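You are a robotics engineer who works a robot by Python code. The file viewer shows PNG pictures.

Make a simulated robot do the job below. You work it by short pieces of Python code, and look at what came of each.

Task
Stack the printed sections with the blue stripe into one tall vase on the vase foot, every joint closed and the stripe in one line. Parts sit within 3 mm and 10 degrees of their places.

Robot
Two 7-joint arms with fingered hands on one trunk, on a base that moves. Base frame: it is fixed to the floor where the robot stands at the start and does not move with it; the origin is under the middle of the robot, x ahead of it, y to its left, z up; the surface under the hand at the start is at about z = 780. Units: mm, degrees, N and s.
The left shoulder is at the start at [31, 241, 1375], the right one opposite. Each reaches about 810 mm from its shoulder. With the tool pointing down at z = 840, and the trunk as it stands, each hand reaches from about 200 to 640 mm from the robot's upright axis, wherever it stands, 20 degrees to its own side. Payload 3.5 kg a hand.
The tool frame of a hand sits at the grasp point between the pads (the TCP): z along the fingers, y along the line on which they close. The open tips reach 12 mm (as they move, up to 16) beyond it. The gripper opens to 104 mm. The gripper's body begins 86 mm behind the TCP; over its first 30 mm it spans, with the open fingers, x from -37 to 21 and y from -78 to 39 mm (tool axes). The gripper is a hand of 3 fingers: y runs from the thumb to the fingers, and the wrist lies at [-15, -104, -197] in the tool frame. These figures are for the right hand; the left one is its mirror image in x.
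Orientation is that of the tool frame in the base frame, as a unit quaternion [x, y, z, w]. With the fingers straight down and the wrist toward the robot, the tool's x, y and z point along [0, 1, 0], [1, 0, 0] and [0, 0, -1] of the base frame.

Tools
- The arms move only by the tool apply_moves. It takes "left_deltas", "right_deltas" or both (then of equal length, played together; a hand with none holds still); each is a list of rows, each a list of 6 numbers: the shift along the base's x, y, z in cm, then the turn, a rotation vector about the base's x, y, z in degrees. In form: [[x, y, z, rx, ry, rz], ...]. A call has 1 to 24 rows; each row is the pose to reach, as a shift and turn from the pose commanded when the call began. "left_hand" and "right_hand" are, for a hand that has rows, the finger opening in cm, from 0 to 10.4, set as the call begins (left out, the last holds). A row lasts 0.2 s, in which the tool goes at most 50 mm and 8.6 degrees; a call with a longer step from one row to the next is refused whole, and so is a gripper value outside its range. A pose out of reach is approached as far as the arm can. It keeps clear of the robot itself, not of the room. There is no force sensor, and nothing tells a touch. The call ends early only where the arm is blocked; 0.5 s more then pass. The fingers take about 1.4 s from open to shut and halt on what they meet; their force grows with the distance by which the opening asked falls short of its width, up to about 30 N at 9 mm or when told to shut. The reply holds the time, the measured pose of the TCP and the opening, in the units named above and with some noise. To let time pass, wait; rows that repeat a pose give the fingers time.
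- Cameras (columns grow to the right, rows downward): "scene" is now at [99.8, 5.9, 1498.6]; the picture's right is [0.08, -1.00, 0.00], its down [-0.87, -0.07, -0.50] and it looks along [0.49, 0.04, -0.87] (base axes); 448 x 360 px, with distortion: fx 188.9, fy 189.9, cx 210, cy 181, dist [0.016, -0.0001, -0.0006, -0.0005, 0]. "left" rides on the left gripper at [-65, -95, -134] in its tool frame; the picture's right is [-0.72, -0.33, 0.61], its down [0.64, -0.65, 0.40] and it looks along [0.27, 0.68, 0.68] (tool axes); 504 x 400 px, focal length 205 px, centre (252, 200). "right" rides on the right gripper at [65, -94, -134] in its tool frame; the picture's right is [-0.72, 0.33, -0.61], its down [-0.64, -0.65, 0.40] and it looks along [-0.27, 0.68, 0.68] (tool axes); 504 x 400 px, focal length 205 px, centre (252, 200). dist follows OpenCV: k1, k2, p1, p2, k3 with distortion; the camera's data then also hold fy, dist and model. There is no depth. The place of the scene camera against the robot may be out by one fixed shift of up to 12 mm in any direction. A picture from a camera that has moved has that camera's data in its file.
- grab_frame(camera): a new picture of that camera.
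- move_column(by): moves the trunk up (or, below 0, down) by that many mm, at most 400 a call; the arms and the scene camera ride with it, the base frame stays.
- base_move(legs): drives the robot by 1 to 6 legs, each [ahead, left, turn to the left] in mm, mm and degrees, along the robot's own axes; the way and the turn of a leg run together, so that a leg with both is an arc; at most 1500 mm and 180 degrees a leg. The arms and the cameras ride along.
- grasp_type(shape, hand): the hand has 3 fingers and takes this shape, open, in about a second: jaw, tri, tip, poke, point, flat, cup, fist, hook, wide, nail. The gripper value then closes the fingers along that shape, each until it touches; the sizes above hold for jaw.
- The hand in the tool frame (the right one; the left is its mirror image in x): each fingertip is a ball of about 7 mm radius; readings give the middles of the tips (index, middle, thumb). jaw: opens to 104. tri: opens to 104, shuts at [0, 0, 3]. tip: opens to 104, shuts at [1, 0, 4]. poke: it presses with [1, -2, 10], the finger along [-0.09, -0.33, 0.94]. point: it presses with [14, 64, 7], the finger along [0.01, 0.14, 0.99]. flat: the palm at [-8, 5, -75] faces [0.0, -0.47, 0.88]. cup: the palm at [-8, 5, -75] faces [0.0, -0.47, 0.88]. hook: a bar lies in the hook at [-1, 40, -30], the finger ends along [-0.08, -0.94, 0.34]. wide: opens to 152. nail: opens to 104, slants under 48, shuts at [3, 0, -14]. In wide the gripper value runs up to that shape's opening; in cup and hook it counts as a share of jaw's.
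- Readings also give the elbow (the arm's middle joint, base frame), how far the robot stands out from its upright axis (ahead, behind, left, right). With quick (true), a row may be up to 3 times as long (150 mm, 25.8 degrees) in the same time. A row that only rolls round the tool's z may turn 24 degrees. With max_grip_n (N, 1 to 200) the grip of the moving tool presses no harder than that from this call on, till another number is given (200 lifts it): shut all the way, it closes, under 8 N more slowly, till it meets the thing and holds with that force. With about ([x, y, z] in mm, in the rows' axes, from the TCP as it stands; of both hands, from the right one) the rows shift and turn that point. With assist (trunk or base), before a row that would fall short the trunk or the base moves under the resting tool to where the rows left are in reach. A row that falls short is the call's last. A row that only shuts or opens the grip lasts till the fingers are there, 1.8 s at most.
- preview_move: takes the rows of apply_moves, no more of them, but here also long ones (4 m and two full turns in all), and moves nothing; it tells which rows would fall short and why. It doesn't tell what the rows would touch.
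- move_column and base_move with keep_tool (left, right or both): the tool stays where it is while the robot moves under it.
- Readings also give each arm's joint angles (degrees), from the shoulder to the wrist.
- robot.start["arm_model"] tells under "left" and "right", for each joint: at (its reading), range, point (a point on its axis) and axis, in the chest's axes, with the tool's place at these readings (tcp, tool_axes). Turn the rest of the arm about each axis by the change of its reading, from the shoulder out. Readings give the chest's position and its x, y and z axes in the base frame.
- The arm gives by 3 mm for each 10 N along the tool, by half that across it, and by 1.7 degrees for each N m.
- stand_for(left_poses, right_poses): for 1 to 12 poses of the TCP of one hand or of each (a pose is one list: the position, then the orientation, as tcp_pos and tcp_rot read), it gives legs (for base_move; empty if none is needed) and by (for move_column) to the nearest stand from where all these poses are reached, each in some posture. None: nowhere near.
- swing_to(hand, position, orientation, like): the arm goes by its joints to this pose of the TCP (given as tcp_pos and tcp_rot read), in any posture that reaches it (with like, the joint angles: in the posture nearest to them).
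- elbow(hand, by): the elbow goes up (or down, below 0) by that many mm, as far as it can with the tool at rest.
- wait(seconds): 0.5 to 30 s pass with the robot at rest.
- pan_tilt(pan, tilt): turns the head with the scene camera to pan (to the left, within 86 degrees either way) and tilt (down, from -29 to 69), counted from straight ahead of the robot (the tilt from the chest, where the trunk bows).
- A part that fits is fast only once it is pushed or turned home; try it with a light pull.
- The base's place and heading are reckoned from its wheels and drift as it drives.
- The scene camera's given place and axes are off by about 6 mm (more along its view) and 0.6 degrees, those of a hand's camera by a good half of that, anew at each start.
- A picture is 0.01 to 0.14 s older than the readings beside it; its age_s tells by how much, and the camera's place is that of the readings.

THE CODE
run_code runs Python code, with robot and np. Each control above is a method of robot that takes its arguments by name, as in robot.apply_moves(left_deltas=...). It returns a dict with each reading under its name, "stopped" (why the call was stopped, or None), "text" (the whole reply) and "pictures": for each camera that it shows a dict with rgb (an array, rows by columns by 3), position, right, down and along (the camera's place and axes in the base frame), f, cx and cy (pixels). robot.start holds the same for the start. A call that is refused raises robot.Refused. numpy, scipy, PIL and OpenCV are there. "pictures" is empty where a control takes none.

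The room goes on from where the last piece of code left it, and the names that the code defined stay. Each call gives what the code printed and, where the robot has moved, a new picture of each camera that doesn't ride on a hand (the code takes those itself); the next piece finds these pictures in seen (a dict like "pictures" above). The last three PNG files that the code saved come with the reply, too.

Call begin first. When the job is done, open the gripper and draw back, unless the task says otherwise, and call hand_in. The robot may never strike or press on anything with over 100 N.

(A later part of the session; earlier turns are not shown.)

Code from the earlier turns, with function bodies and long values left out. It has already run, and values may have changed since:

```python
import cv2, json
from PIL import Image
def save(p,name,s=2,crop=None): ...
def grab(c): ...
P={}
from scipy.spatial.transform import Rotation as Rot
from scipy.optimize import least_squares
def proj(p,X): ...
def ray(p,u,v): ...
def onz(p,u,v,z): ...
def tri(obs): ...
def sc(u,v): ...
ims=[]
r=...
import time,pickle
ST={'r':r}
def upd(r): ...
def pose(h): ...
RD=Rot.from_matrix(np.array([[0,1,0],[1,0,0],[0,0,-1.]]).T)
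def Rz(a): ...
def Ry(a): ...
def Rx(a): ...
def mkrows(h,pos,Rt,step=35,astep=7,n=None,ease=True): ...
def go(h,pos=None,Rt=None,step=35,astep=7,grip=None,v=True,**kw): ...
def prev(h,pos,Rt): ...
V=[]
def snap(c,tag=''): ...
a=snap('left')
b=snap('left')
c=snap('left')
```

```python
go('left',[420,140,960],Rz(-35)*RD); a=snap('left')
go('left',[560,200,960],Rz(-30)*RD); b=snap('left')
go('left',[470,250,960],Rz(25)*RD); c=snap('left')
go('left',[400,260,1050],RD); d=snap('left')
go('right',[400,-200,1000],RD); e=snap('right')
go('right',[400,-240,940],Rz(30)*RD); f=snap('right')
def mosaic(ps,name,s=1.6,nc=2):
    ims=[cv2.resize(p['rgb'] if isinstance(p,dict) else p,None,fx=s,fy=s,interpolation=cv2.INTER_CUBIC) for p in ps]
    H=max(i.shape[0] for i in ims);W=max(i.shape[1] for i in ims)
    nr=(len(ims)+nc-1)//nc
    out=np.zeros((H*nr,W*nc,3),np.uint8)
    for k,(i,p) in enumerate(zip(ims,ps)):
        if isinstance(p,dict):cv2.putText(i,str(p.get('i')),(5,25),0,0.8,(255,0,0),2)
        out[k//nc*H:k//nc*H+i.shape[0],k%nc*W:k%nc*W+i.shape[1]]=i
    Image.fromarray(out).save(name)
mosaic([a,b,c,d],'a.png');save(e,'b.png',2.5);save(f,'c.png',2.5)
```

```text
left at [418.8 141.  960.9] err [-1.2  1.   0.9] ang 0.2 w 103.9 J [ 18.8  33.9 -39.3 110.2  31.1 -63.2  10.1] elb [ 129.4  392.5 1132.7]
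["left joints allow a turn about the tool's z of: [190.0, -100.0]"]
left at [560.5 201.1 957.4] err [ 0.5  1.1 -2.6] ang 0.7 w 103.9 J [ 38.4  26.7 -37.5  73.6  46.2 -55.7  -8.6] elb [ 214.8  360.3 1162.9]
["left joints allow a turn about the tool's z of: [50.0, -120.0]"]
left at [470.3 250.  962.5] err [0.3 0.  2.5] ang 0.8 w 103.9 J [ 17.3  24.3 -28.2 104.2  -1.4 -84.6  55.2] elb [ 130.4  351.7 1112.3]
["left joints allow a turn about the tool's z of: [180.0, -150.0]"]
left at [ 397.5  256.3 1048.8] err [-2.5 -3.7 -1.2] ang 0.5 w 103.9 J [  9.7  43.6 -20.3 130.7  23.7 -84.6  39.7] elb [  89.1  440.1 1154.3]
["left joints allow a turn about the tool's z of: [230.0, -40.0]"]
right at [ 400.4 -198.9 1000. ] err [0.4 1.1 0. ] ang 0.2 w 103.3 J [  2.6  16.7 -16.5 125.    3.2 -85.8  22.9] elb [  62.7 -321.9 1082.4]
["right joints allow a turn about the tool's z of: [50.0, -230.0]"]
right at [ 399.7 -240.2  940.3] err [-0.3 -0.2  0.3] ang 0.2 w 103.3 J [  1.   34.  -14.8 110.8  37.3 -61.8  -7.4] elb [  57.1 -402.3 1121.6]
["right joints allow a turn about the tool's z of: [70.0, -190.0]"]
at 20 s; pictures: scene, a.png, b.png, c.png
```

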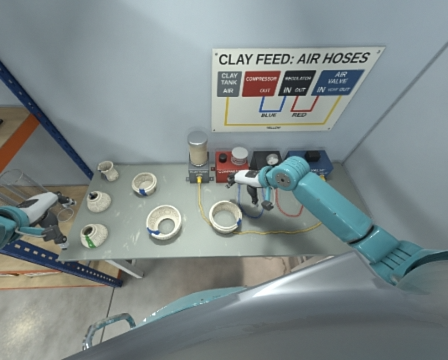

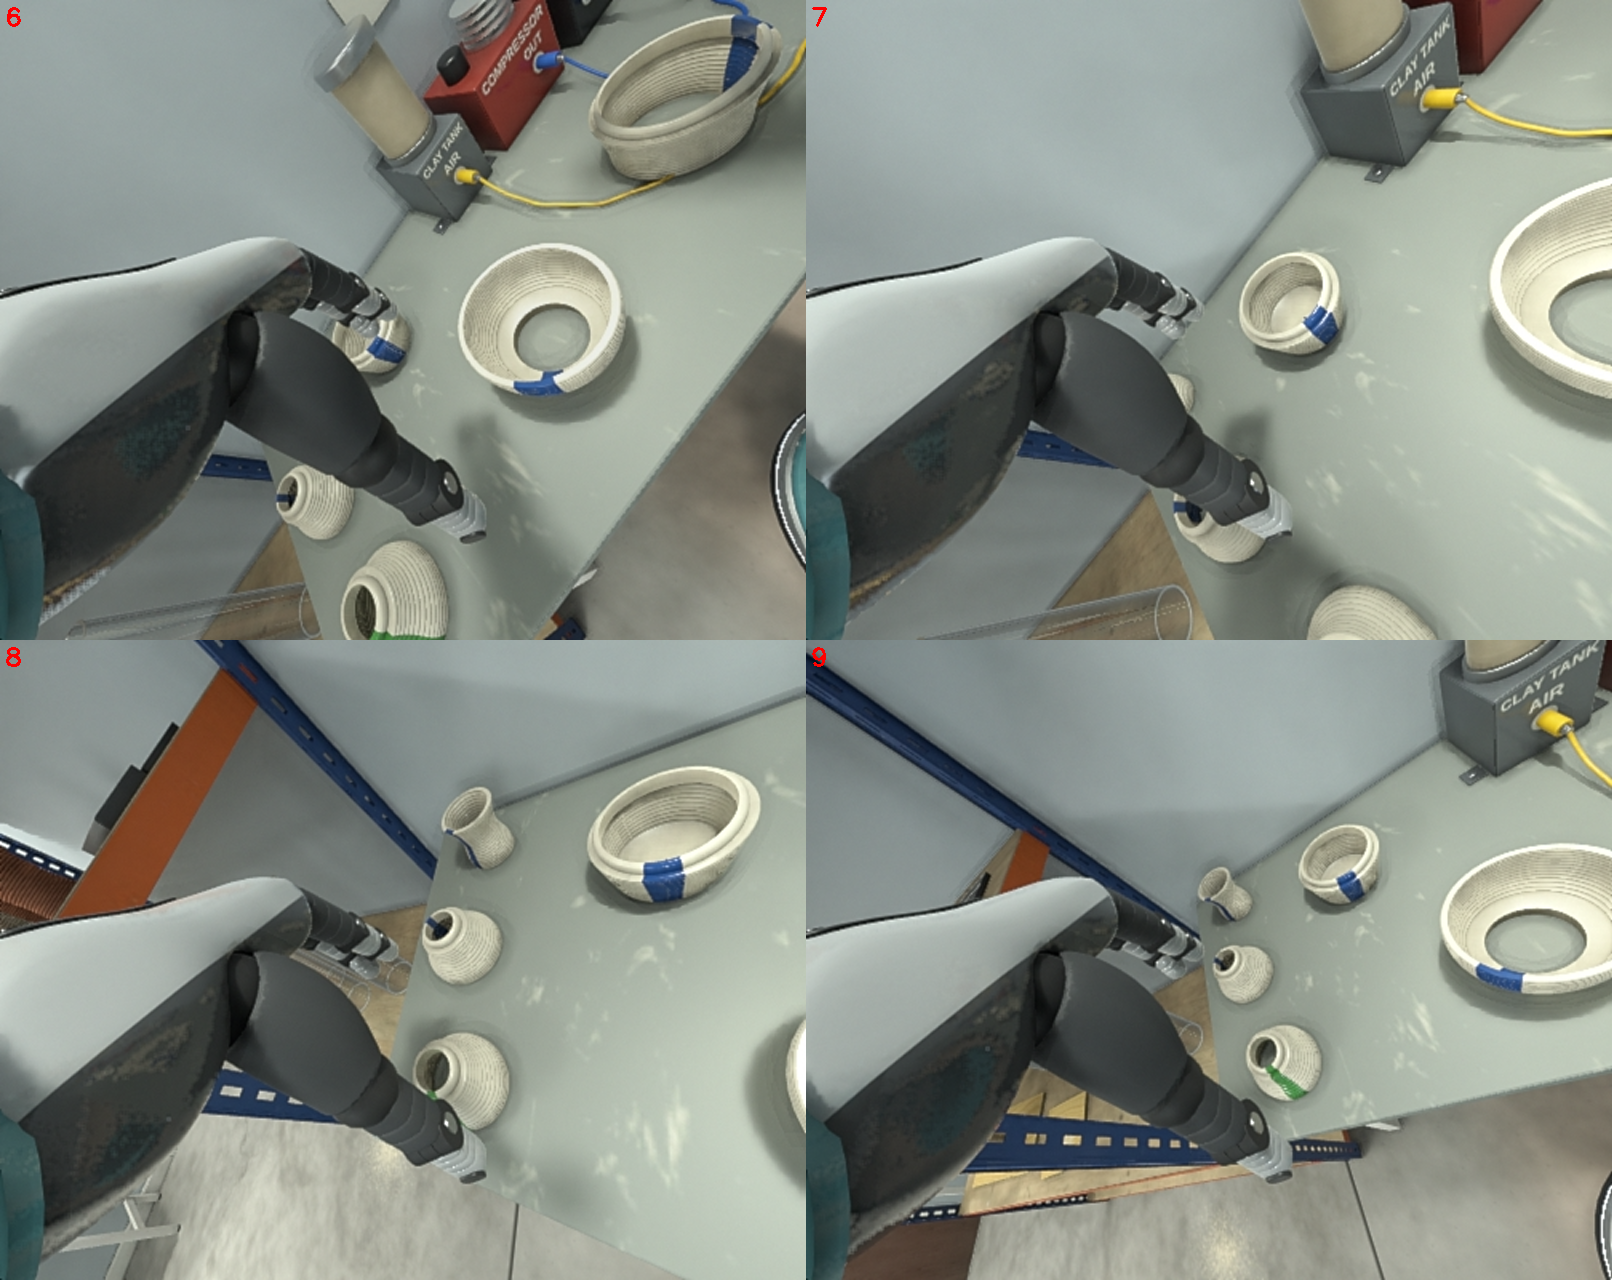

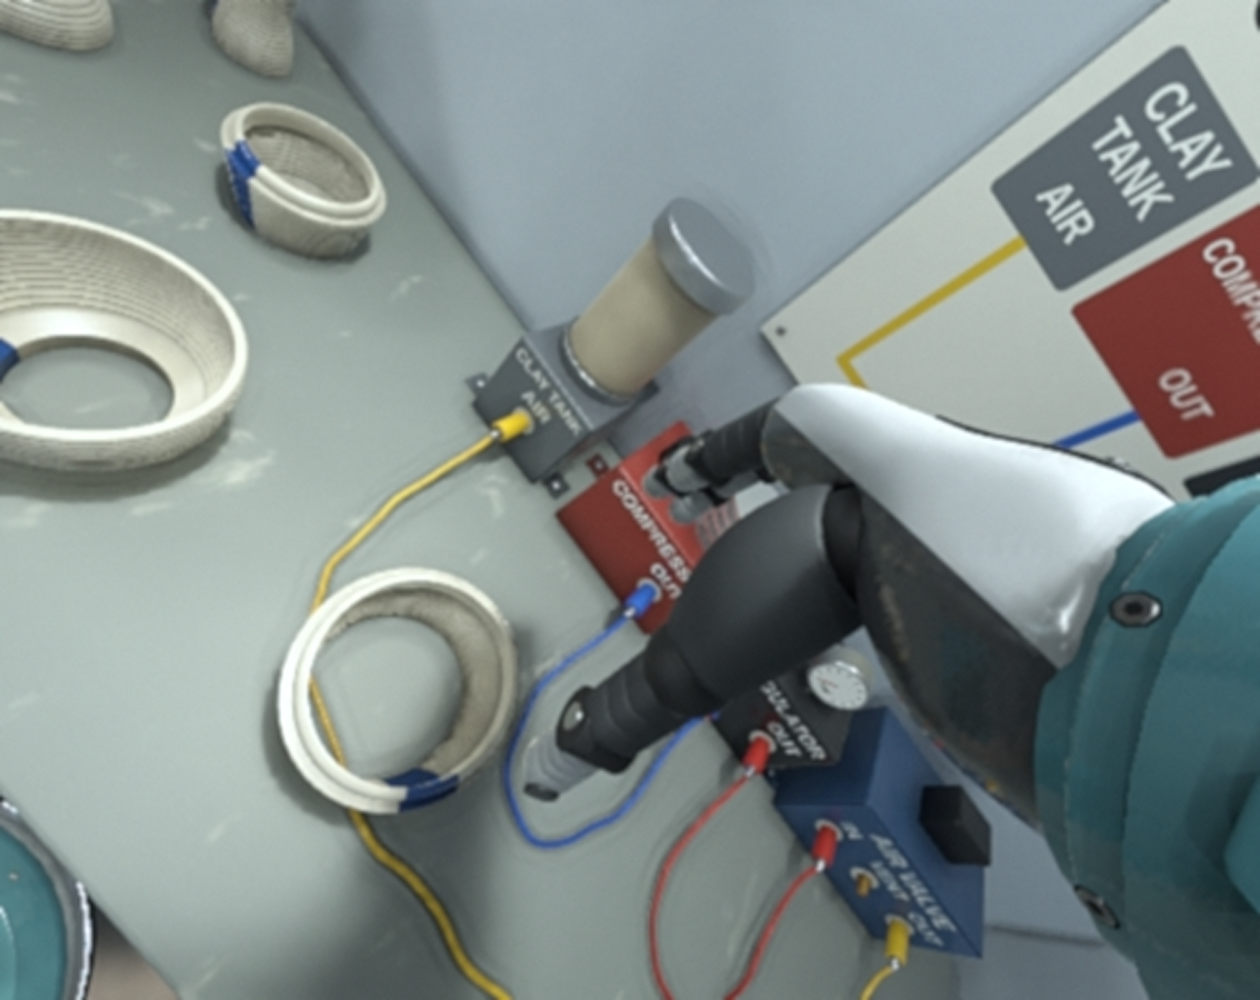

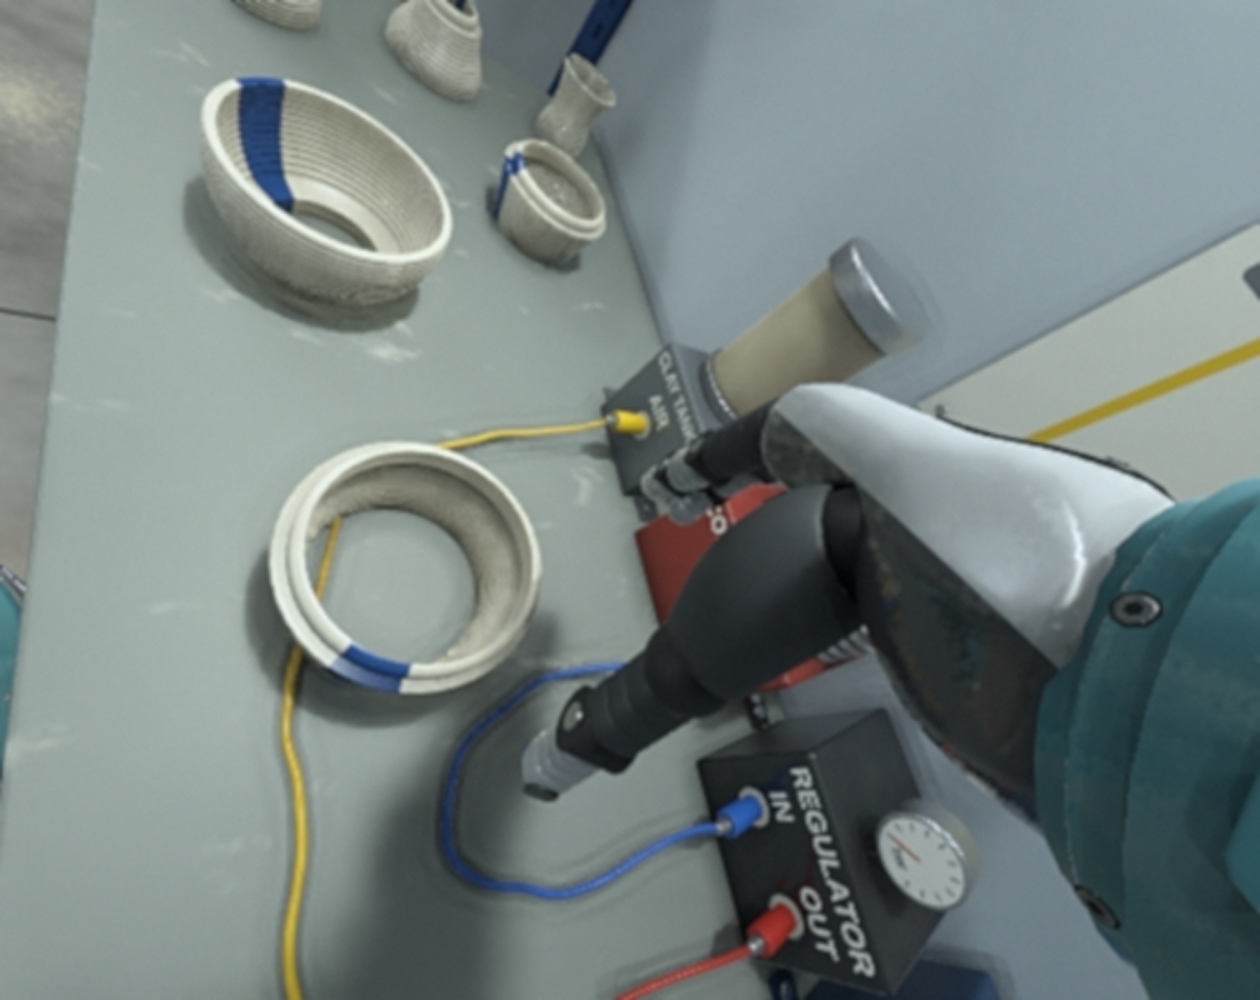

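```python
def ss(c,tag='',w=0.6):
    upd(robot.wait(seconds=w));return snap(c,tag)
a=ss('right')
go('right',[430,-60,980],Rz(35)*RD); b=ss('right')
go('right',[530,-30,1000],Rz(20)*RD); c=ss('right')
go('right',[420,0,980],Rz(-10)*RD); d=ss('right')
go('right',[350,-120,960],Rz(-10)*RD); e=ss('right')
go('right',[380,-230,1020],Rz(10)*RD); f=ss('right')
s=snap('scene')
mosaic([b,c,d,e],'a.png')
def rect(p,z=780,x0=200,x1=900,y0=-450,y1=480,res=1.0):
    xs=np.arange(x1,x0,-res);ys=np.arange(y1,y0,-res)
    X,Y=np.meshgrid(xs,ys,indexing='ij')
    W=np.stack([X.ravel(),Y.ravel(),np.full(X.size,z)],1)
    uv=proj(p,W);uv[((W-p['position'])@p['along'])<20]=-10
    uv=uv.reshape(X.shape+(2,)).astype(np.float32)
    return cv2.remap(p['rgb'],uv[...,0],uv[...,1],cv2.INTER_CUBIC)
mosaic([rect(V[i]) for i in (3,5,11,13,14,18)],'b.png',0.8)
pickle.dump(V,open('V.pkl','wb'))
```

```text
right at [431.4 -61.1 976.5] err [ 1.4 -1.1 -3.5] ang 0.4 w 103.3 J [ 17.5  12.2 -32.7 106.3  18.2 -75.    2.7] elb [ 134.2 -288.2 1092.7]
["right joints allow a turn about the tool's z of: [40.0, -180.0]"]
right at [ 530.7  -30.3 1004.1] err [ 0.7 -0.3  4.1] ang 0.4 w 103.3 J [ 38.9   7.3 -43.2  83.8  16.2 -72.4  23.7] elb [ 232.  -261.7 1145.9]
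["right joints allow a turn about the tool's z of: [70.0, -80.0]"]
right at [417.7   1.5 977.9] err [-2.3  1.5 -2.1] ang 0.4 w 103.3 J [ 21.7  -1.8 -50.3  98.4 -18.  -93.6  57.4] elb [ 149.7 -209.  1099.2]
["right joints allow a turn about the tool's z of: [10.0, -180.0]"]
right at [ 348.9 -119.6  961.5] err [-1.1  0.4  1.5] ang 0.1 w 103.3 J [  6.3  20.2 -45.2 123.  -13.9 -91.4  56.6] elb [  71.9 -324.2 1084.3]
["right joints allow a turn about the tool's z of: [50.0, -270.0]"]
right at [ 381.1 -232.2 1019. ] err [ 1.1 -2.2 -1. ] ang 0.6 w 103.3 J [  8.1  47.6 -27.4 130.4  24.4 -74.5  37.3] elb [  80.8 -454.2 1164.2]
["right joints allow a turn about the tool's z of: [80.0, -230.0]"]
at 31 s; pictures: scene, a.png, b.png
```

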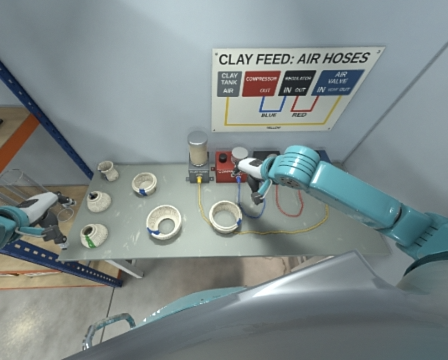

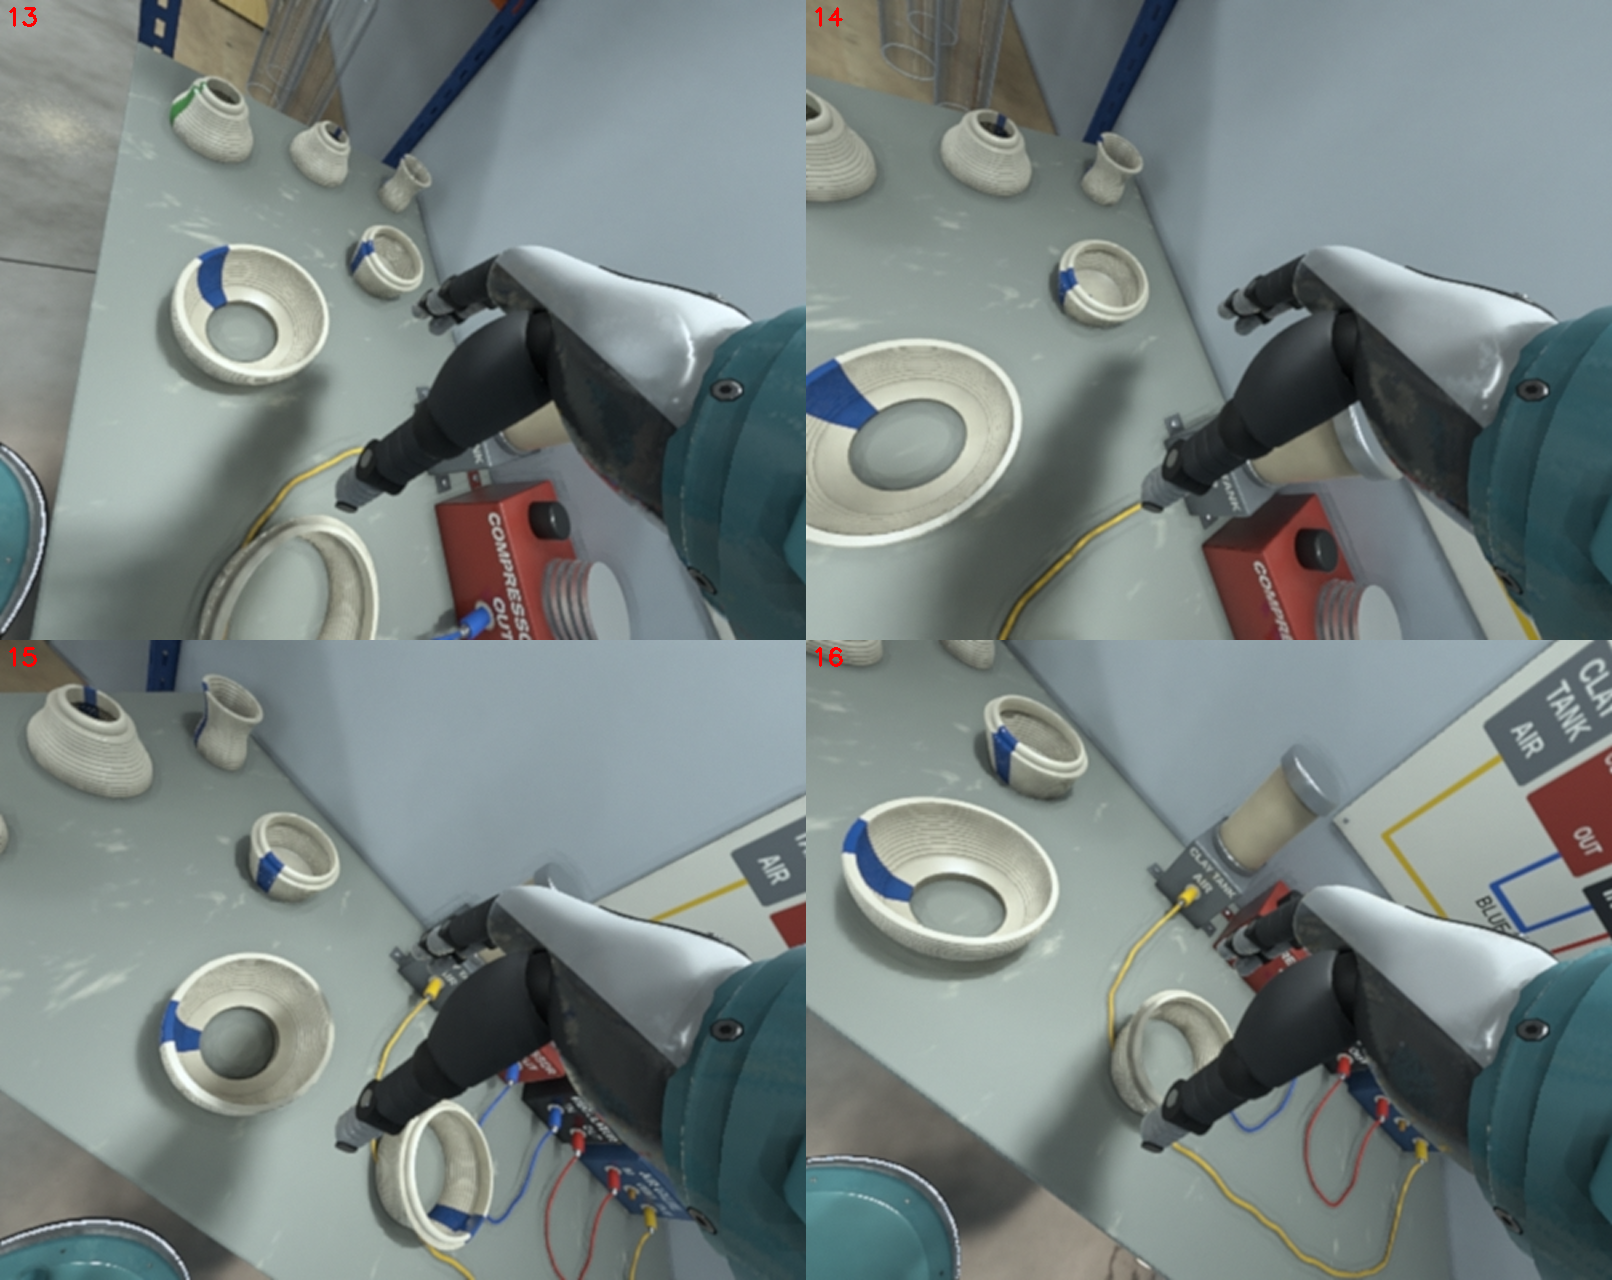

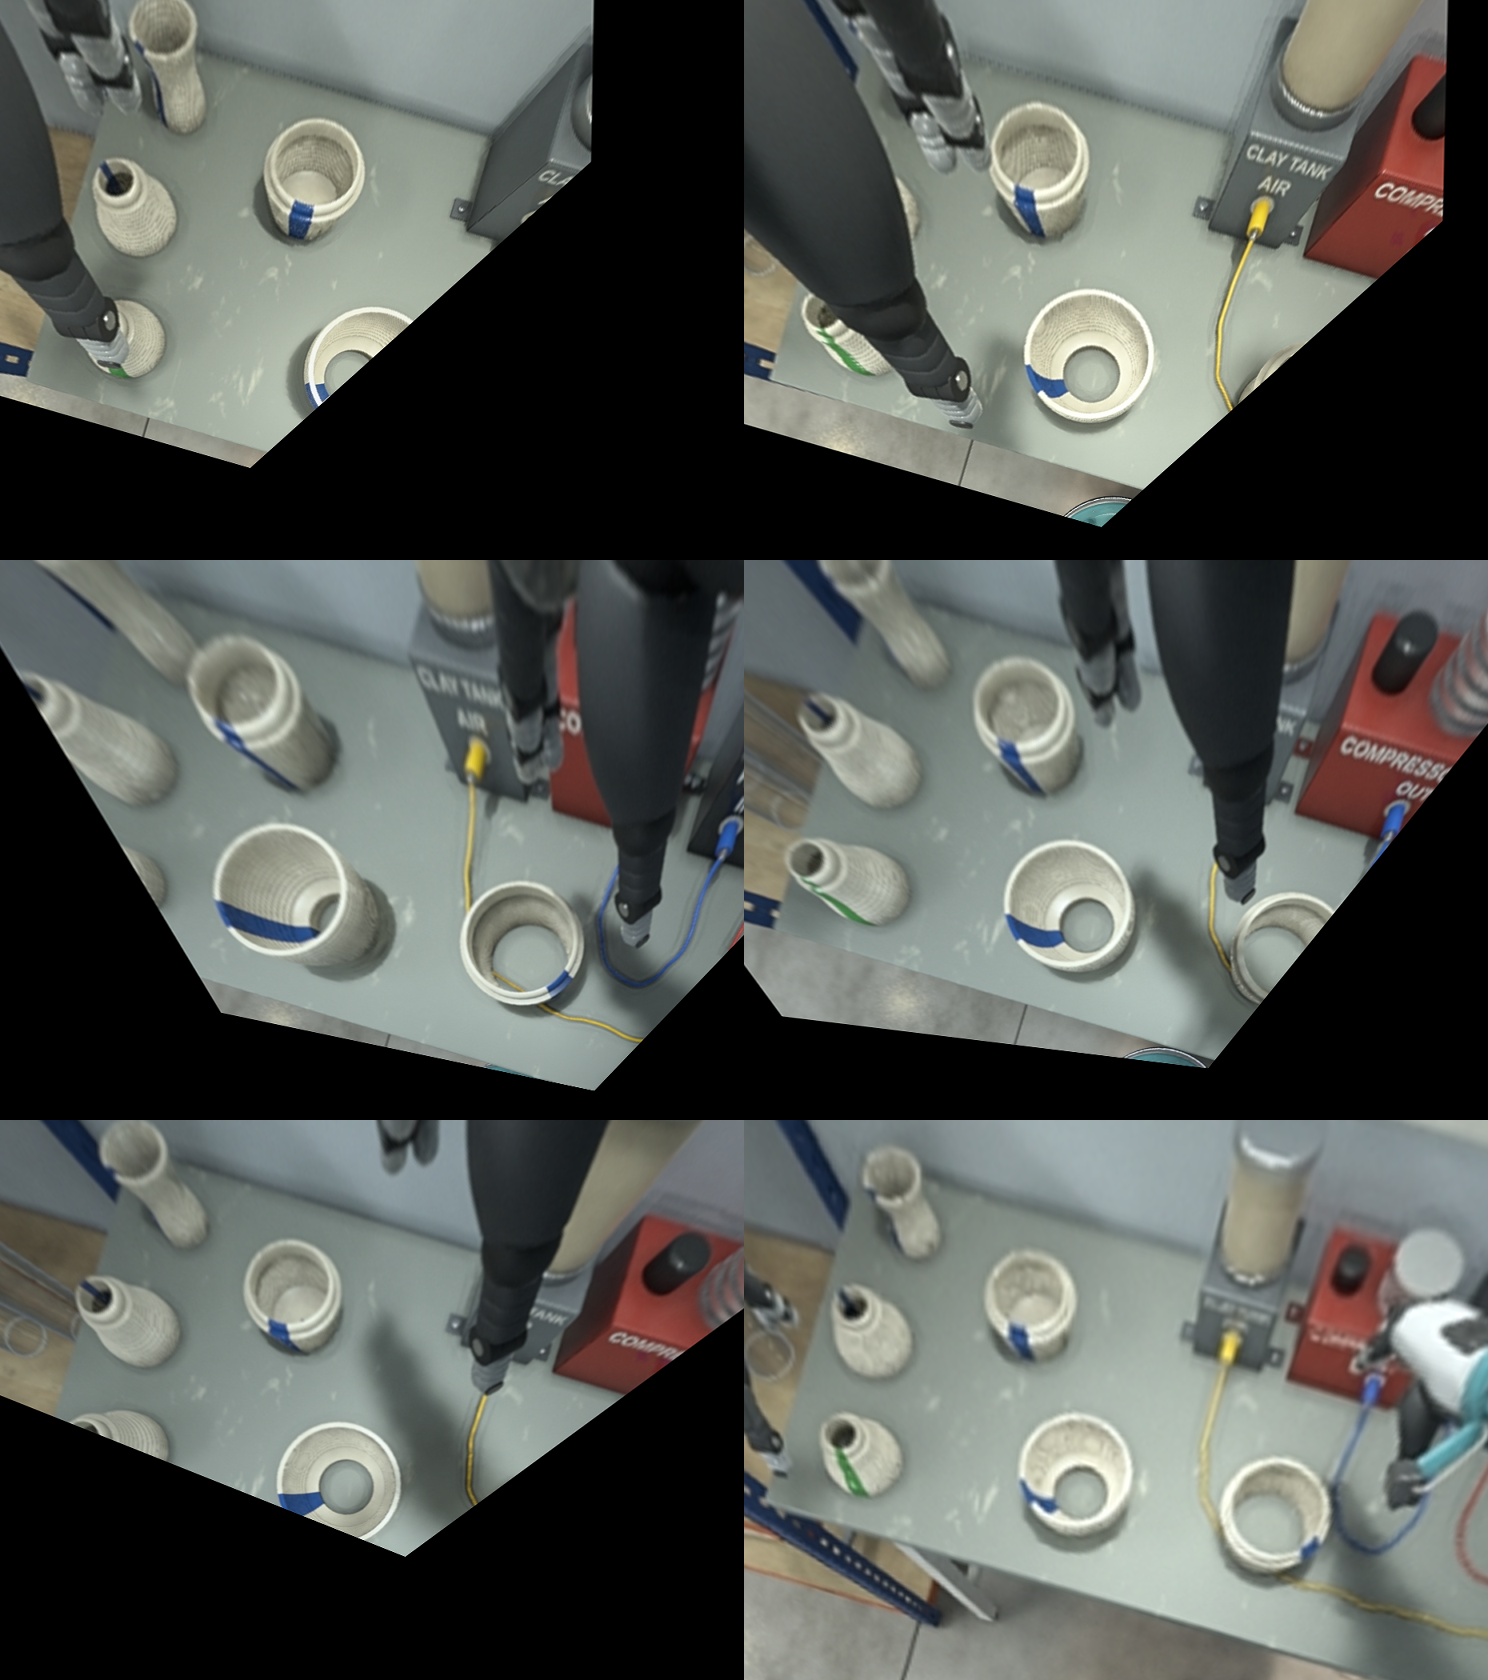

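```python
X0,X1,Y0,Y1=200,900,-450,480
def hp(p,z=780):
    im=rect(p,z).astype(np.float32)
    g=im.mean(2);s=im.sum(2)+1e-3
    gr=(im[...,1]-im[...,0])/(g+1);gb=(im[...,1]-im[...,2])/(g+1)
    sm=lambda a,k:cv2.GaussianBlur(a,(0,0),k)
    gr=sm(gr,2);gb=sm(gb,2)
    m=(g>75)&(gr>0.005)&(gr<0.13)&(gb>-0.01)&(gb<0.13)
    h=(sm(g,1.2)-sm(g,7))/(sm(g,7)+1)
    m&=np.abs(h)<0.16
    m=cv2.erode(m.astype(np.uint8),np.ones((13,13),np.uint8))>0
    return h,m
HV=[p for p in V if p['cam']!='scene']
H={p['i']:hp(p) for p in HV}
st=np.array([np.where(m,h,np.nan) for h,m in H.values()])
import warnings;warnings.simplefilter('ignore')
med=np.nan_to_num(np.nanmedian(st,0))
def vis(h):return np.clip(128+h*1500,0,255).astype(np.uint8)
Image.fromarray(vis(med)).resize((1395,1050)).save('a.png')
mosaic([np.dstack([vis(np.where(H[i][1],H[i][0],-1))]*3) for i in (3,5,11,13)],'b.png',0.8)
```

```text
at 31 s; pictures: a.png, b.png
```

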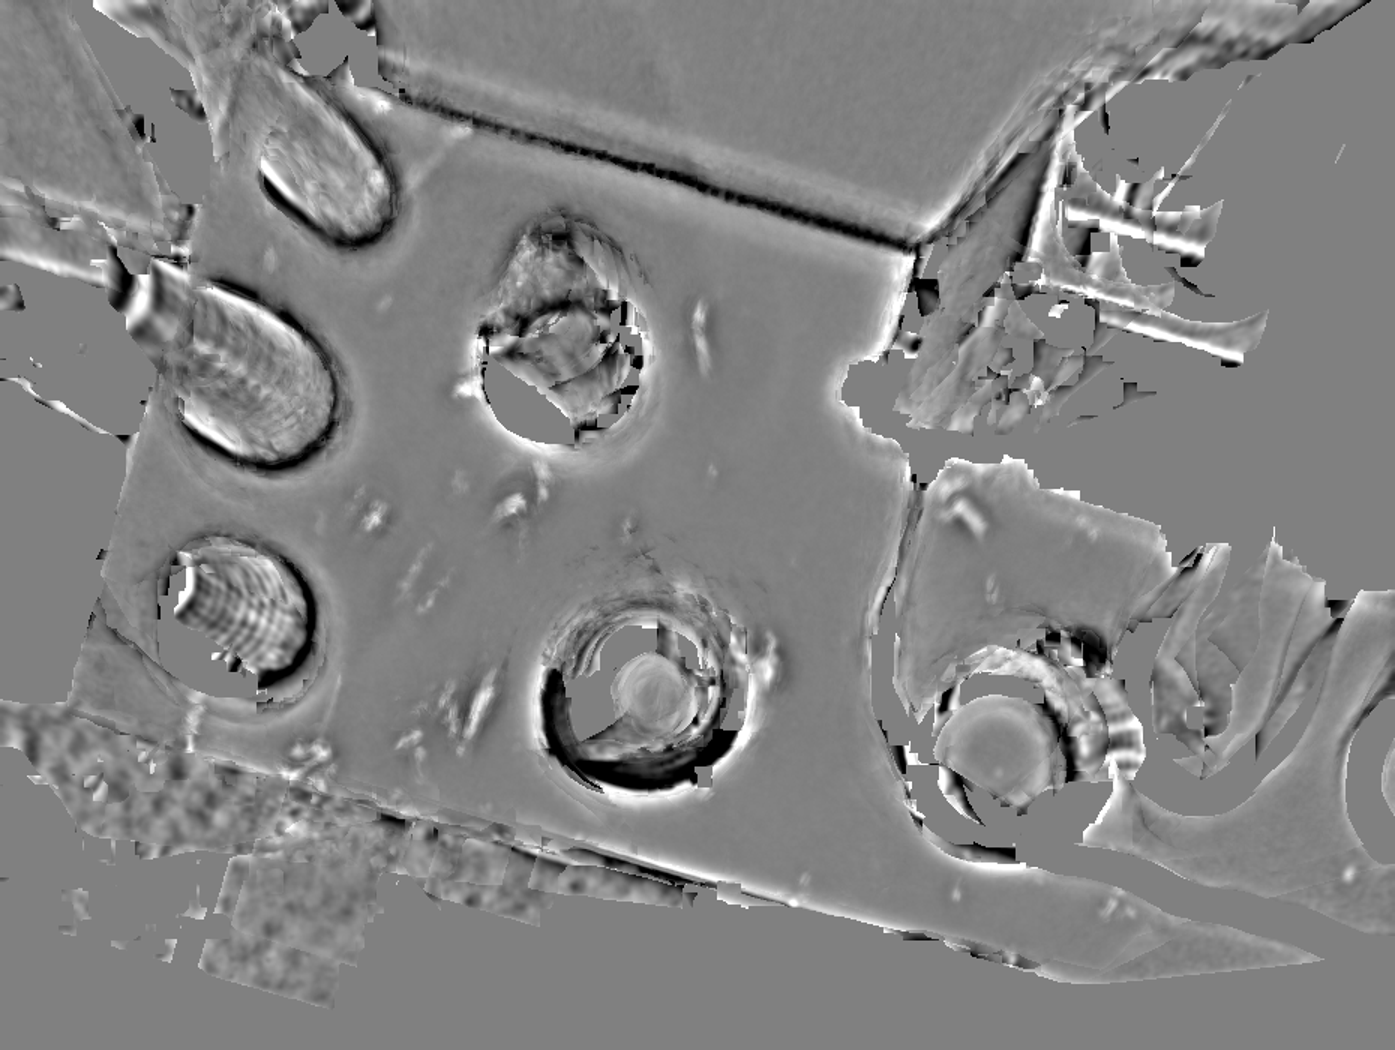

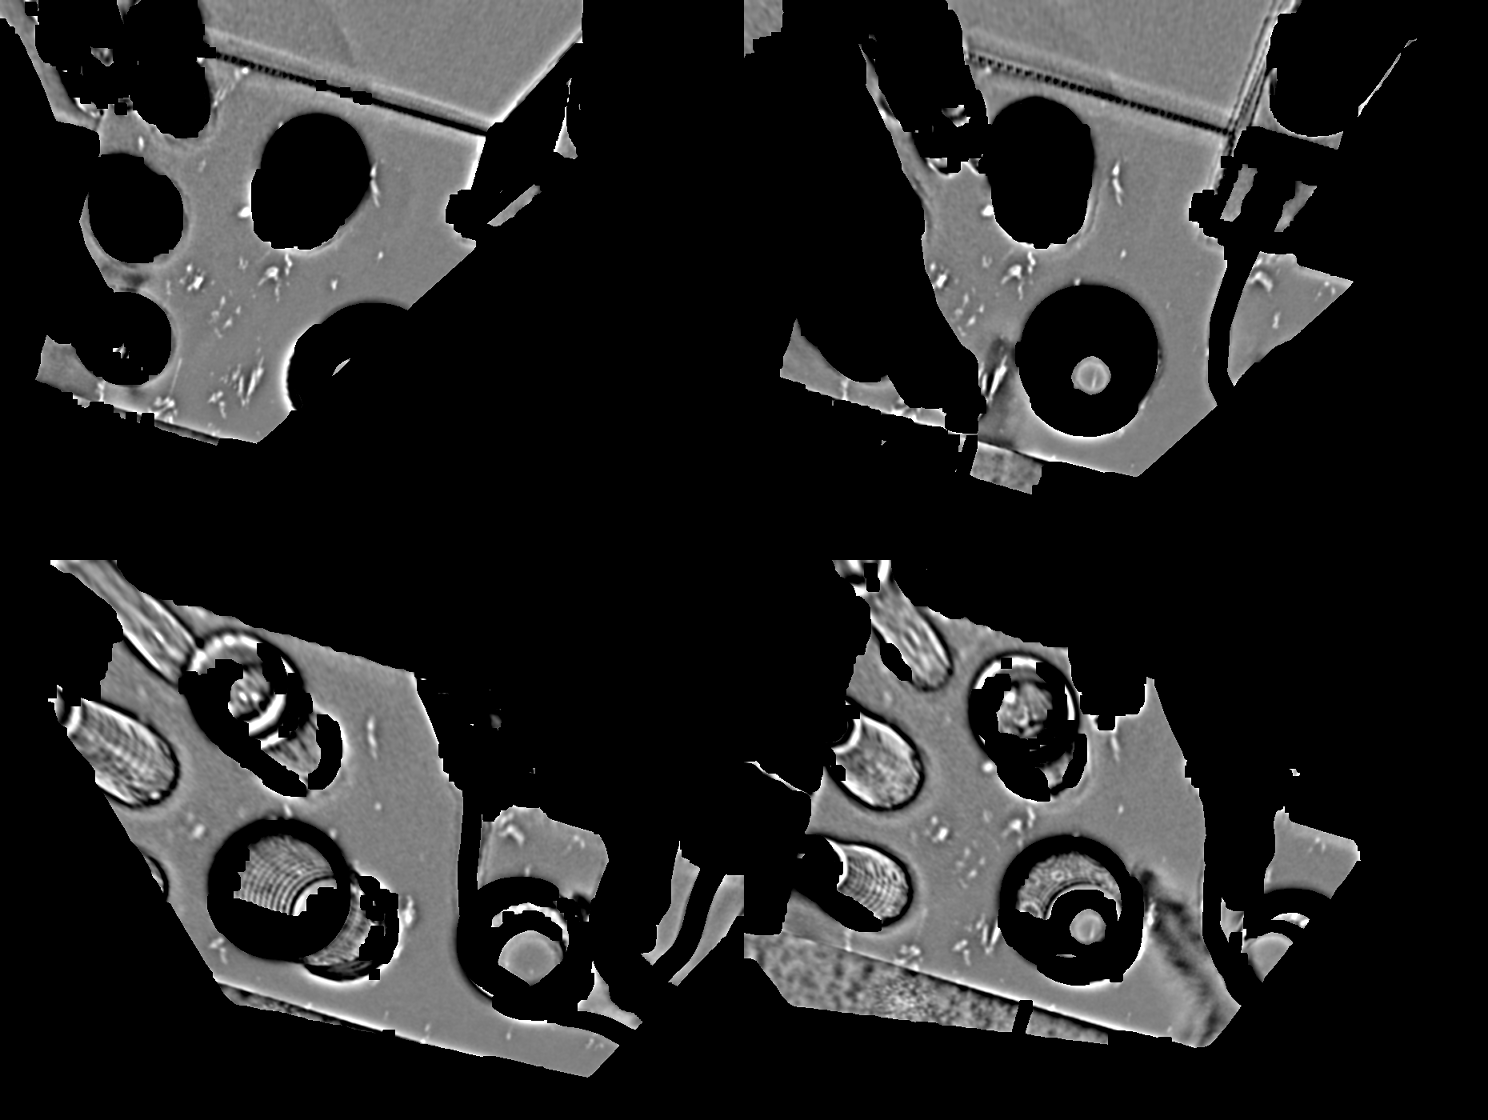

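```python
ps=[]
go('left',[480,200,980],Ry(-30)*RD); ps.append(ss('left'))
go('left',[560,200,950],Rz(-20)*Ry(-40)*RD); ps.append(ss('left'))
go('left',[540,200,980],Rz(-50)*Rx(-20)*RD); ps.append(ss('left'))
go('left',[560,250,970],Rz(15)*Rx(15)*RD); ps.append(ss('left'))
go('left',[420,250,1030],RD); ps.append(ss('left'))
go('right',[470,-100,980],Rz(20)*Ry(-35)*RD); ps.append(ss('right'))
go('right',[520,-40,1000],Rz(55)*Rx(20)*RD); ps.append(ss('right'))
go('right',[450,-120,1000],Rz(0)*Rx(-15)*RD); ps.append(ss('right'))
go('right',[380,-230,1020],Rz(10)*RD)
mosaic(ps,'a.png',1.05,3)
```

```text
left at [479.8 197.5 980.1] err [-0.2 -2.5  0.1] ang 0.2 w 103.9 J [ -0.1  24.1 -26.7 110.  -25.2 -42.7  50.6] elb [  47.3  354.6 1094. ]
["left joints allow a turn about the tool's z of: [90.0, -40.0]"]
left at [560.2 201.5 947.9] err [ 0.2  1.5 -2.1] ang 0.1 w 103.9 J [ 14.9  28.  -30.8  78.7 -19.5  -1.5  51.1] elb [ 118.8  369.4 1114.8]
["left joints allow a turn about the tool's z of: [280.0, -40.0]"]
left at [538.8 202.7 982.7] err [-1.2  2.7  2.7] ang 0.3 w 103.9 J [  85.9   25.1 -139.4   46.2    3.7   46.4  107.7] elb [ 308.9  351.7 1325.5]
["left joints allow a turn about the tool's z of: [10.0, -20.0]"]
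left at [553.3 229.7 976.5] err [ -6.7 -20.3   6.5] ang 31.4 w 103.9 J [  30.1    9.3   -7.3   80.4 -164.1   75.5  172.9] elb [ 197.1  286.6 1129.1]
['left hand out of reach, approached as far as the arm can: row 7 (row 7: joint 5, 7 at its end (1 is at the shoulder); short by 2.0 mm and 5.0 degrees)', "left joints allow a turn about the tool's z of: [70.0, 0.0]"]
left at [543.4 233.2 979.8] err [123.4 -16.8 -50.2] ang 13.7 w 103.9 J [  28.2   10.    -6.5   83.8 -163.1   76.7  172.9] elb [ 191.4  291.6 1120.1]
['left hand out of reach, approached as far as the arm can: row 1 (row 1: joint 5, 7 at its end (1 is at the shoulder); short by 21.0 mm and 2.0 degrees)', "left joints allow a turn about the tool's z of: [70.0, 0.0]"]
right at [ 468.8 -101.5  980.9] err [-1.2 -1.5  0.9] ang 0.1 w 103.3 J [  2.2  22.8 -33.2 107.  -16.9 -27.6  38.2] elb [  55.9 -339.8 1088.2]
["right joints allow a turn about the tool's z of: [30.0, -310.0]"]
right at [ 519.3  -39.1 1000. ] err [-0.7  0.9  0. ] ang 0.1 w 103.3 J [ 61.   18.5 -69.7  57.   94.8 -54.7 -26.2] elb [ 289.2 -311.3 1236.4]
["right joints allow a turn about the tool's z of: [120.0, -20.0]"]
right at [ 449.  -121.3 1000.3] err [-1.  -1.3  0.3] ang 0.3 w 103.3 J [ 57.9  27.1 -85.5 106.3  18.5 -93.1  73.5] elb [ 263.5 -349.3 1218.3]
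["right joints allow a turn about the tool's z of: [130.0, -170.0]"]
right at [ 381.3 -231.1 1016.9] err [ 1.3 -1.1 -3.1] ang 0.4 w 103.3 J [ 51.7  64.9 -81.5 129.7  24.5 -62.   68.3] elb [ 151.1 -502.  1277.3]
["right joints allow a turn about the tool's z of: [110.0, -230.0]"]
at 53 s; pictures: scene, a.png
```

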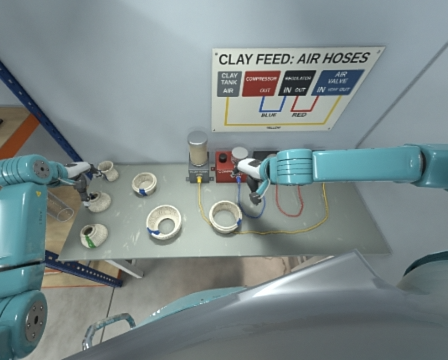

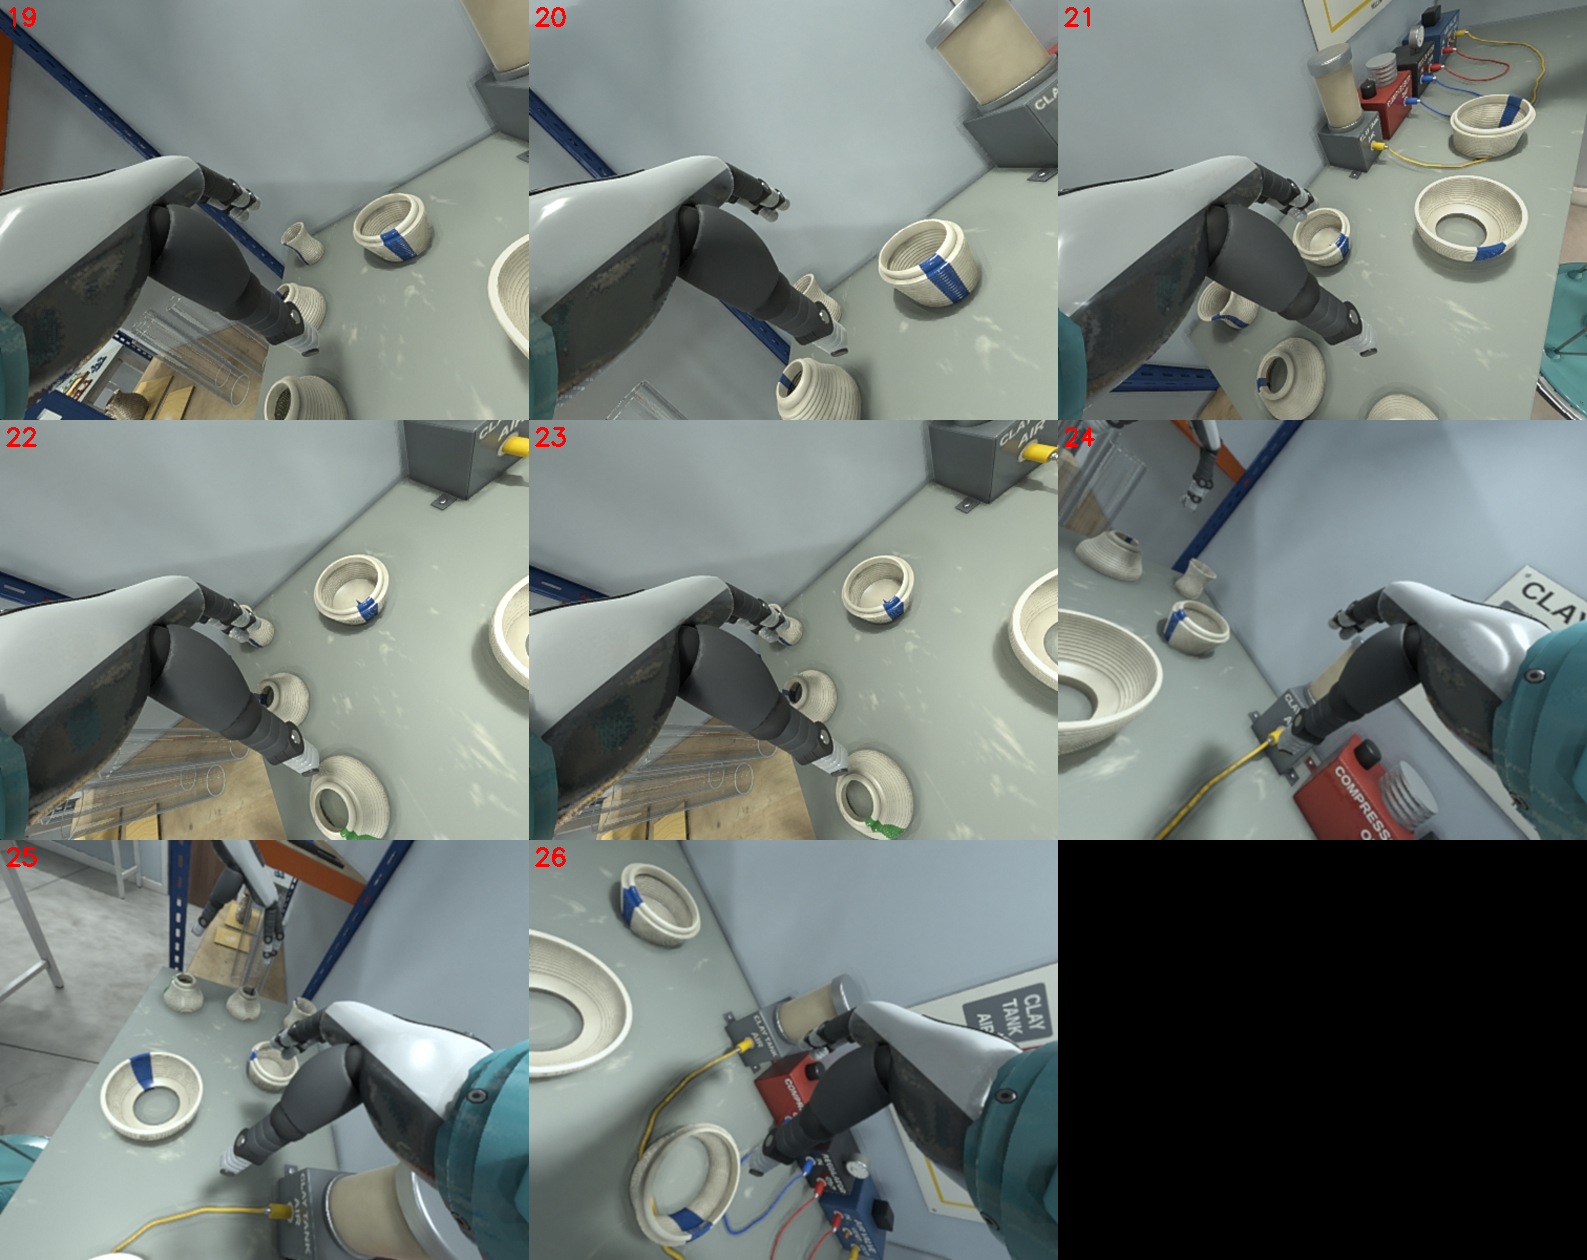

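```python
FP=[(701,335),(712,471),(511,507),(372,517),(478,705),(410,742),(310,755),(628,527),(965,515),(765,660),(1115,908),(1349,874),(992,585),(957,892),(425,580),(270,260),(385,302),(1087,524),(543,485),(460,482)]
FP=[(int(round(u/1.5)),int(round(v/1.5))) for u,v in FP]
FW=np.array([[X1-v,Y1-u] for u,v in FP],float)
def match(h,m,tm,hw=13,sr=9,thr=0.75):
    out={}
    for k,(u,v) in enumerate(FP):
        T=tm[v-hw:v+hw+1,u-hw:u+hw+1].astype(np.float32)
        I=h[v-hw-sr:v+hw+sr+1,u-hw-sr:u+hw+sr+1].astype(np.float32)
        if m[v-8:v+9,u-8:u+9].mean()<0.95 or I.shape!=(2*(hw+sr)+1,)*2:continue
        c=cv2.matchTemplate(np.nan_to_num(I),T,cv2.TM_CCOEFF_NORMED)
        j,i=np.unravel_index(c.argmax(),c.shape)
        if c[j,i]<thr or min(i,j)==0 or max(i,j)==2*sr:continue
        di=0.5*(c[j,i-1]-c[j,i+1])/(c[j,i-1]-2*c[j,i]+c[j,i+1]);dj=0.5*(c[j-1,i]-c[j+1,i])/(c[j-1,i]-2*c[j,i]+c[j+1,i])
        out[k]=(X1-(v+j-sr+dj),Y1-(u+i-sr+di),c[j,i])
    return out
CAL={'left':np.zeros(6),'right':np.zeros(6),'scene':np.zeros(6)}
def cal(p,c=None,e=None):
    c=CAL[p['cam']] if c is None else c
    if e is None:e=p.get('e',np.zeros(6))
    c=c+e
    M=np.stack([p['right'],p['down'],p['along']],1)
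    U,_,Vt=np.linalg.svd(M);M=U@Vt
    q=dict(p);q['position']=p['position']+M@c[:3]
    M2=M@Rot.from_rotvec(c[3:],degrees=True).as_matrix()
    q['right'],q['down'],q['along']=M2.T
    return q
ZT=780.
def collect(HV,tm):
    obs=[];Hs=[]
    for p in HV:
        q=cal(p);h,m=hp(q,ZT);Hs.append(np.where(m,h,np.nan))
        for k,(x,y,c) in match(h,m,tm).items():
            obs.append((p['i'],k,*proj(q,[x,y,ZT])[0]))
    return obs,np.nan_to_num(np.nanmedian(np.array(Hs),0))
def ba(obs):
    ids=sorted({o[0] for o in obs});nF=len(FW)
    by={i:np.array([o[1:] for o in obs if o[0]==i]) for i in ids}
    def res(x):
        cs={'left':x[:6],'right':x[6:12]};z=x[12];F=x[13:13+2*nF].reshape(-1,2);E=x[13+2*nF:].reshape(-1,6)
        r=[]
        for n,i in enumerate(ids):
            q=cal(V[i],cs[V[i]['cam']],E[n]);o=by[i];k=o[:,0].astype(int)
            r.append(((proj(q,np.c_[F[k],np.full(len(k),z)])-o[:,1:])/0.25).ravel())
        r.append(x[:12]/np.array([3,3,3,.35,.35,.35]*2));r.append([(z-780)/10]);r.append((F-FW).ravel()/10)
        for n,i in enumerate(ids):r.append(E[n]/np.array([.3,.3,.3,.06,.06,.06])/(3 if 3<=i<=11 else 1))
        return np.concatenate(r)
    x0=np.r_[np.zeros(12),780,FW.ravel(),np.zeros(6*len(ids))]
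    s=least_squares(res,x0,loss='soft_l1')
    sd=np.sqrt(np.diag(np.linalg.inv(s.jac.T@s.jac)))
    x=s.x;print('rms px',np.sqrt(np.mean(s.fun[:2*len(obs)]**2))*.25,len(obs))
    with np.printoptions(precision=2):
        print(x[:13]);print(sd[:13])
        E=x[13+2*nF:].reshape(-1,6)
        for n,i in enumerate(ids):print(i,len(by[i]),E[n]);V[i]['e']=E[n]
    return x
HV=[p for p in V if p['cam']!='scene']
obs,tm=collect(HV,med)
x=ba(obs);CAL['left']=x[:6];CAL['right']=x[6:12];ZT=x[12]
obs,tm=collect(HV,tm);obs,tm=collect(HV,tm)
x=ba(obs);CAL['left']=x[:6];CAL['right']=x[6:12];ZT=x[12];FW2=x[13:13+2*len(FW)].reshape(-1,2)
```

```text
rms px 0.7754571925146039 179
[  0.02  -1.14   9.36  -0.11   0.14   0.13  -1.52  -0.88  -9.85  -0.2
  -0.1   -0.34 780.9 ]
[0.91 0.97 0.72 0.12 0.12 0.1  0.84 0.8  0.67 0.08 0.1  0.08 0.86]
1 10 [ 0.08  0.2   0.04 -0.2   0.02  0.03]
2 10 [ 0.09 -0.14  0.15  0.06  0.11  0.04]
3 11 [ 0.63 -0.67  0.42  0.11  0.09 -0.1 ]
4 5 [ 0.31  0.16 -0.31 -0.01  0.07 -0.06]
5 8 [-0.3  -0.11 -0.84  0.02 -0.01 -0.08]
6 6 [-0.28 -0.34 -0.83  0.02 -0.09 -0.03]
7 7 [ 0.07 -0.83 -1.84  0.05  0.2   0.05]
8 10 [ 0.51 -0.27 -0.23  0.08  0.11  0.  ]
9 9 [ 0.15  0.14 -0.19 -0.09  0.01 -0.11]
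10 7 [ 0.16  0.03  0.58 -0.01  0.01 -0.02]
11 7 [-0.4   0.23  0.   -0.09 -0.07 -0.  ]
12 8 [-0.31  0.1  -0.02 -0.09 -0.07 -0.01]
13 8 [ 0.17  0.09  0.07 -0.05  0.06 -0.02]
14 7 [-0.   -0.07 -0.04  0.01 -0.01  0.01]
15 8 [-0.06 -0.05 -0.07  0.02 -0.04 -0.04]
16 9 [ 0.11 -0.02 -0.75  0.09 -0.02  0.01]
17 11 [ 0.15  0.    0.14  0.    0.06 -0.01]
19 2 [-0.09 -0.06  0.14  0.02 -0.04  0.  ]
21 7 [ 0.12  0.06  0.39 -0.01  0.01 -0.01]
22 7 [-0.39 -0.14  0.05  0.06 -0.11 -0.  ]
23 9 [ 0.03  0.13 -0.19 -0.02  0.02  0.02]
24 2 [-0.11  0.03 -0.06 -0.01 -0.03  0.01]
25 6 [ 0.1  -0.06  0.08  0.    0.06  0.02]
26 5 [-0.2   0.07 -0.02 -0.02 -0.07 -0.03]
rms px 0.19336784085910488 240
[  0.08  -1.97   9.99  -0.34   0.18   0.14  -2.24  -0.07  -8.82  -0.08
  -0.18  -0.37 780.58]
[0.72 0.76 0.55 0.09 0.08 0.08 0.7  0.71 0.61 0.07 0.08 0.07 0.71]
1 12 [ 0.04  0.17  0.09 -0.12  0.01  0.03]
2 12 [ 0.14 -0.08  0.06  0.03  0.1   0.02]
3 12 [ 0.6  -0.63  0.18  0.15  0.06 -0.07]
4 7 [ 0.45  0.17  0.23 -0.06  0.07 -0.01]
5 10 [-0.21 -0.16 -0.41  0.05 -0.03 -0.08]
6 7 [-0.37 -0.05 -1.03  0.09  0.   -0.03]
7 9 [ 0.58 -0.17 -0.1   0.14  0.23  0.03]
8 10 [ 0.35 -0.1  -0.37  0.09  0.1  -0.  ]
9 11 [ 0.13  0.05  0.13 -0.07  0.05 -0.08]
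10 9 [ 0.29  0.11  0.47  0.01  0.02 -0.03]
11 11 [-0.4   0.08  0.29 -0.09 -0.07 -0.01]
12 10 [-0.4   0.07 -0.03 -0.09 -0.05  0.  ]
13 12 [ 0.11  0.03  0.05 -0.06  0.1   0.02]
14 11 [-0.03 -0.07  0.05  0.04 -0.02 -0.04]
15 10 [-0.06 -0.05  0.02  0.   -0.03 -0.02]
16 9 [ 0.11 -0.03 -0.74  0.08 -0.02  0.05]
17 12 [ 0.25  0.05  0.13  0.02  0.05 -0.02]
19 7 [-0.09  0.08  0.17 -0.01 -0.08  0.01]
20 3 [ 0.04 -0.21  0.08  0.03 -0.01 -0.03]
21 11 [ 0.21  0.07  0.42 -0.02  0.02 -0.01]
22 11 [-0.94 -0.25 -0.33  0.02 -0.05 -0.01]
23 11 [-0.02  0.16 -0.25 -0.01  0.03  0.07]
24 7 [-0.26  0.05 -0.17 -0.08 -0.06  0.03]
25 9 [ 0.17 -0.    0.08 -0.    0.08  0.01]
26 7 [-0.18  0.   -0.02  0.03 -0.07 -0.07]
at 53 s; pictures: none, as the robot has not moved
```

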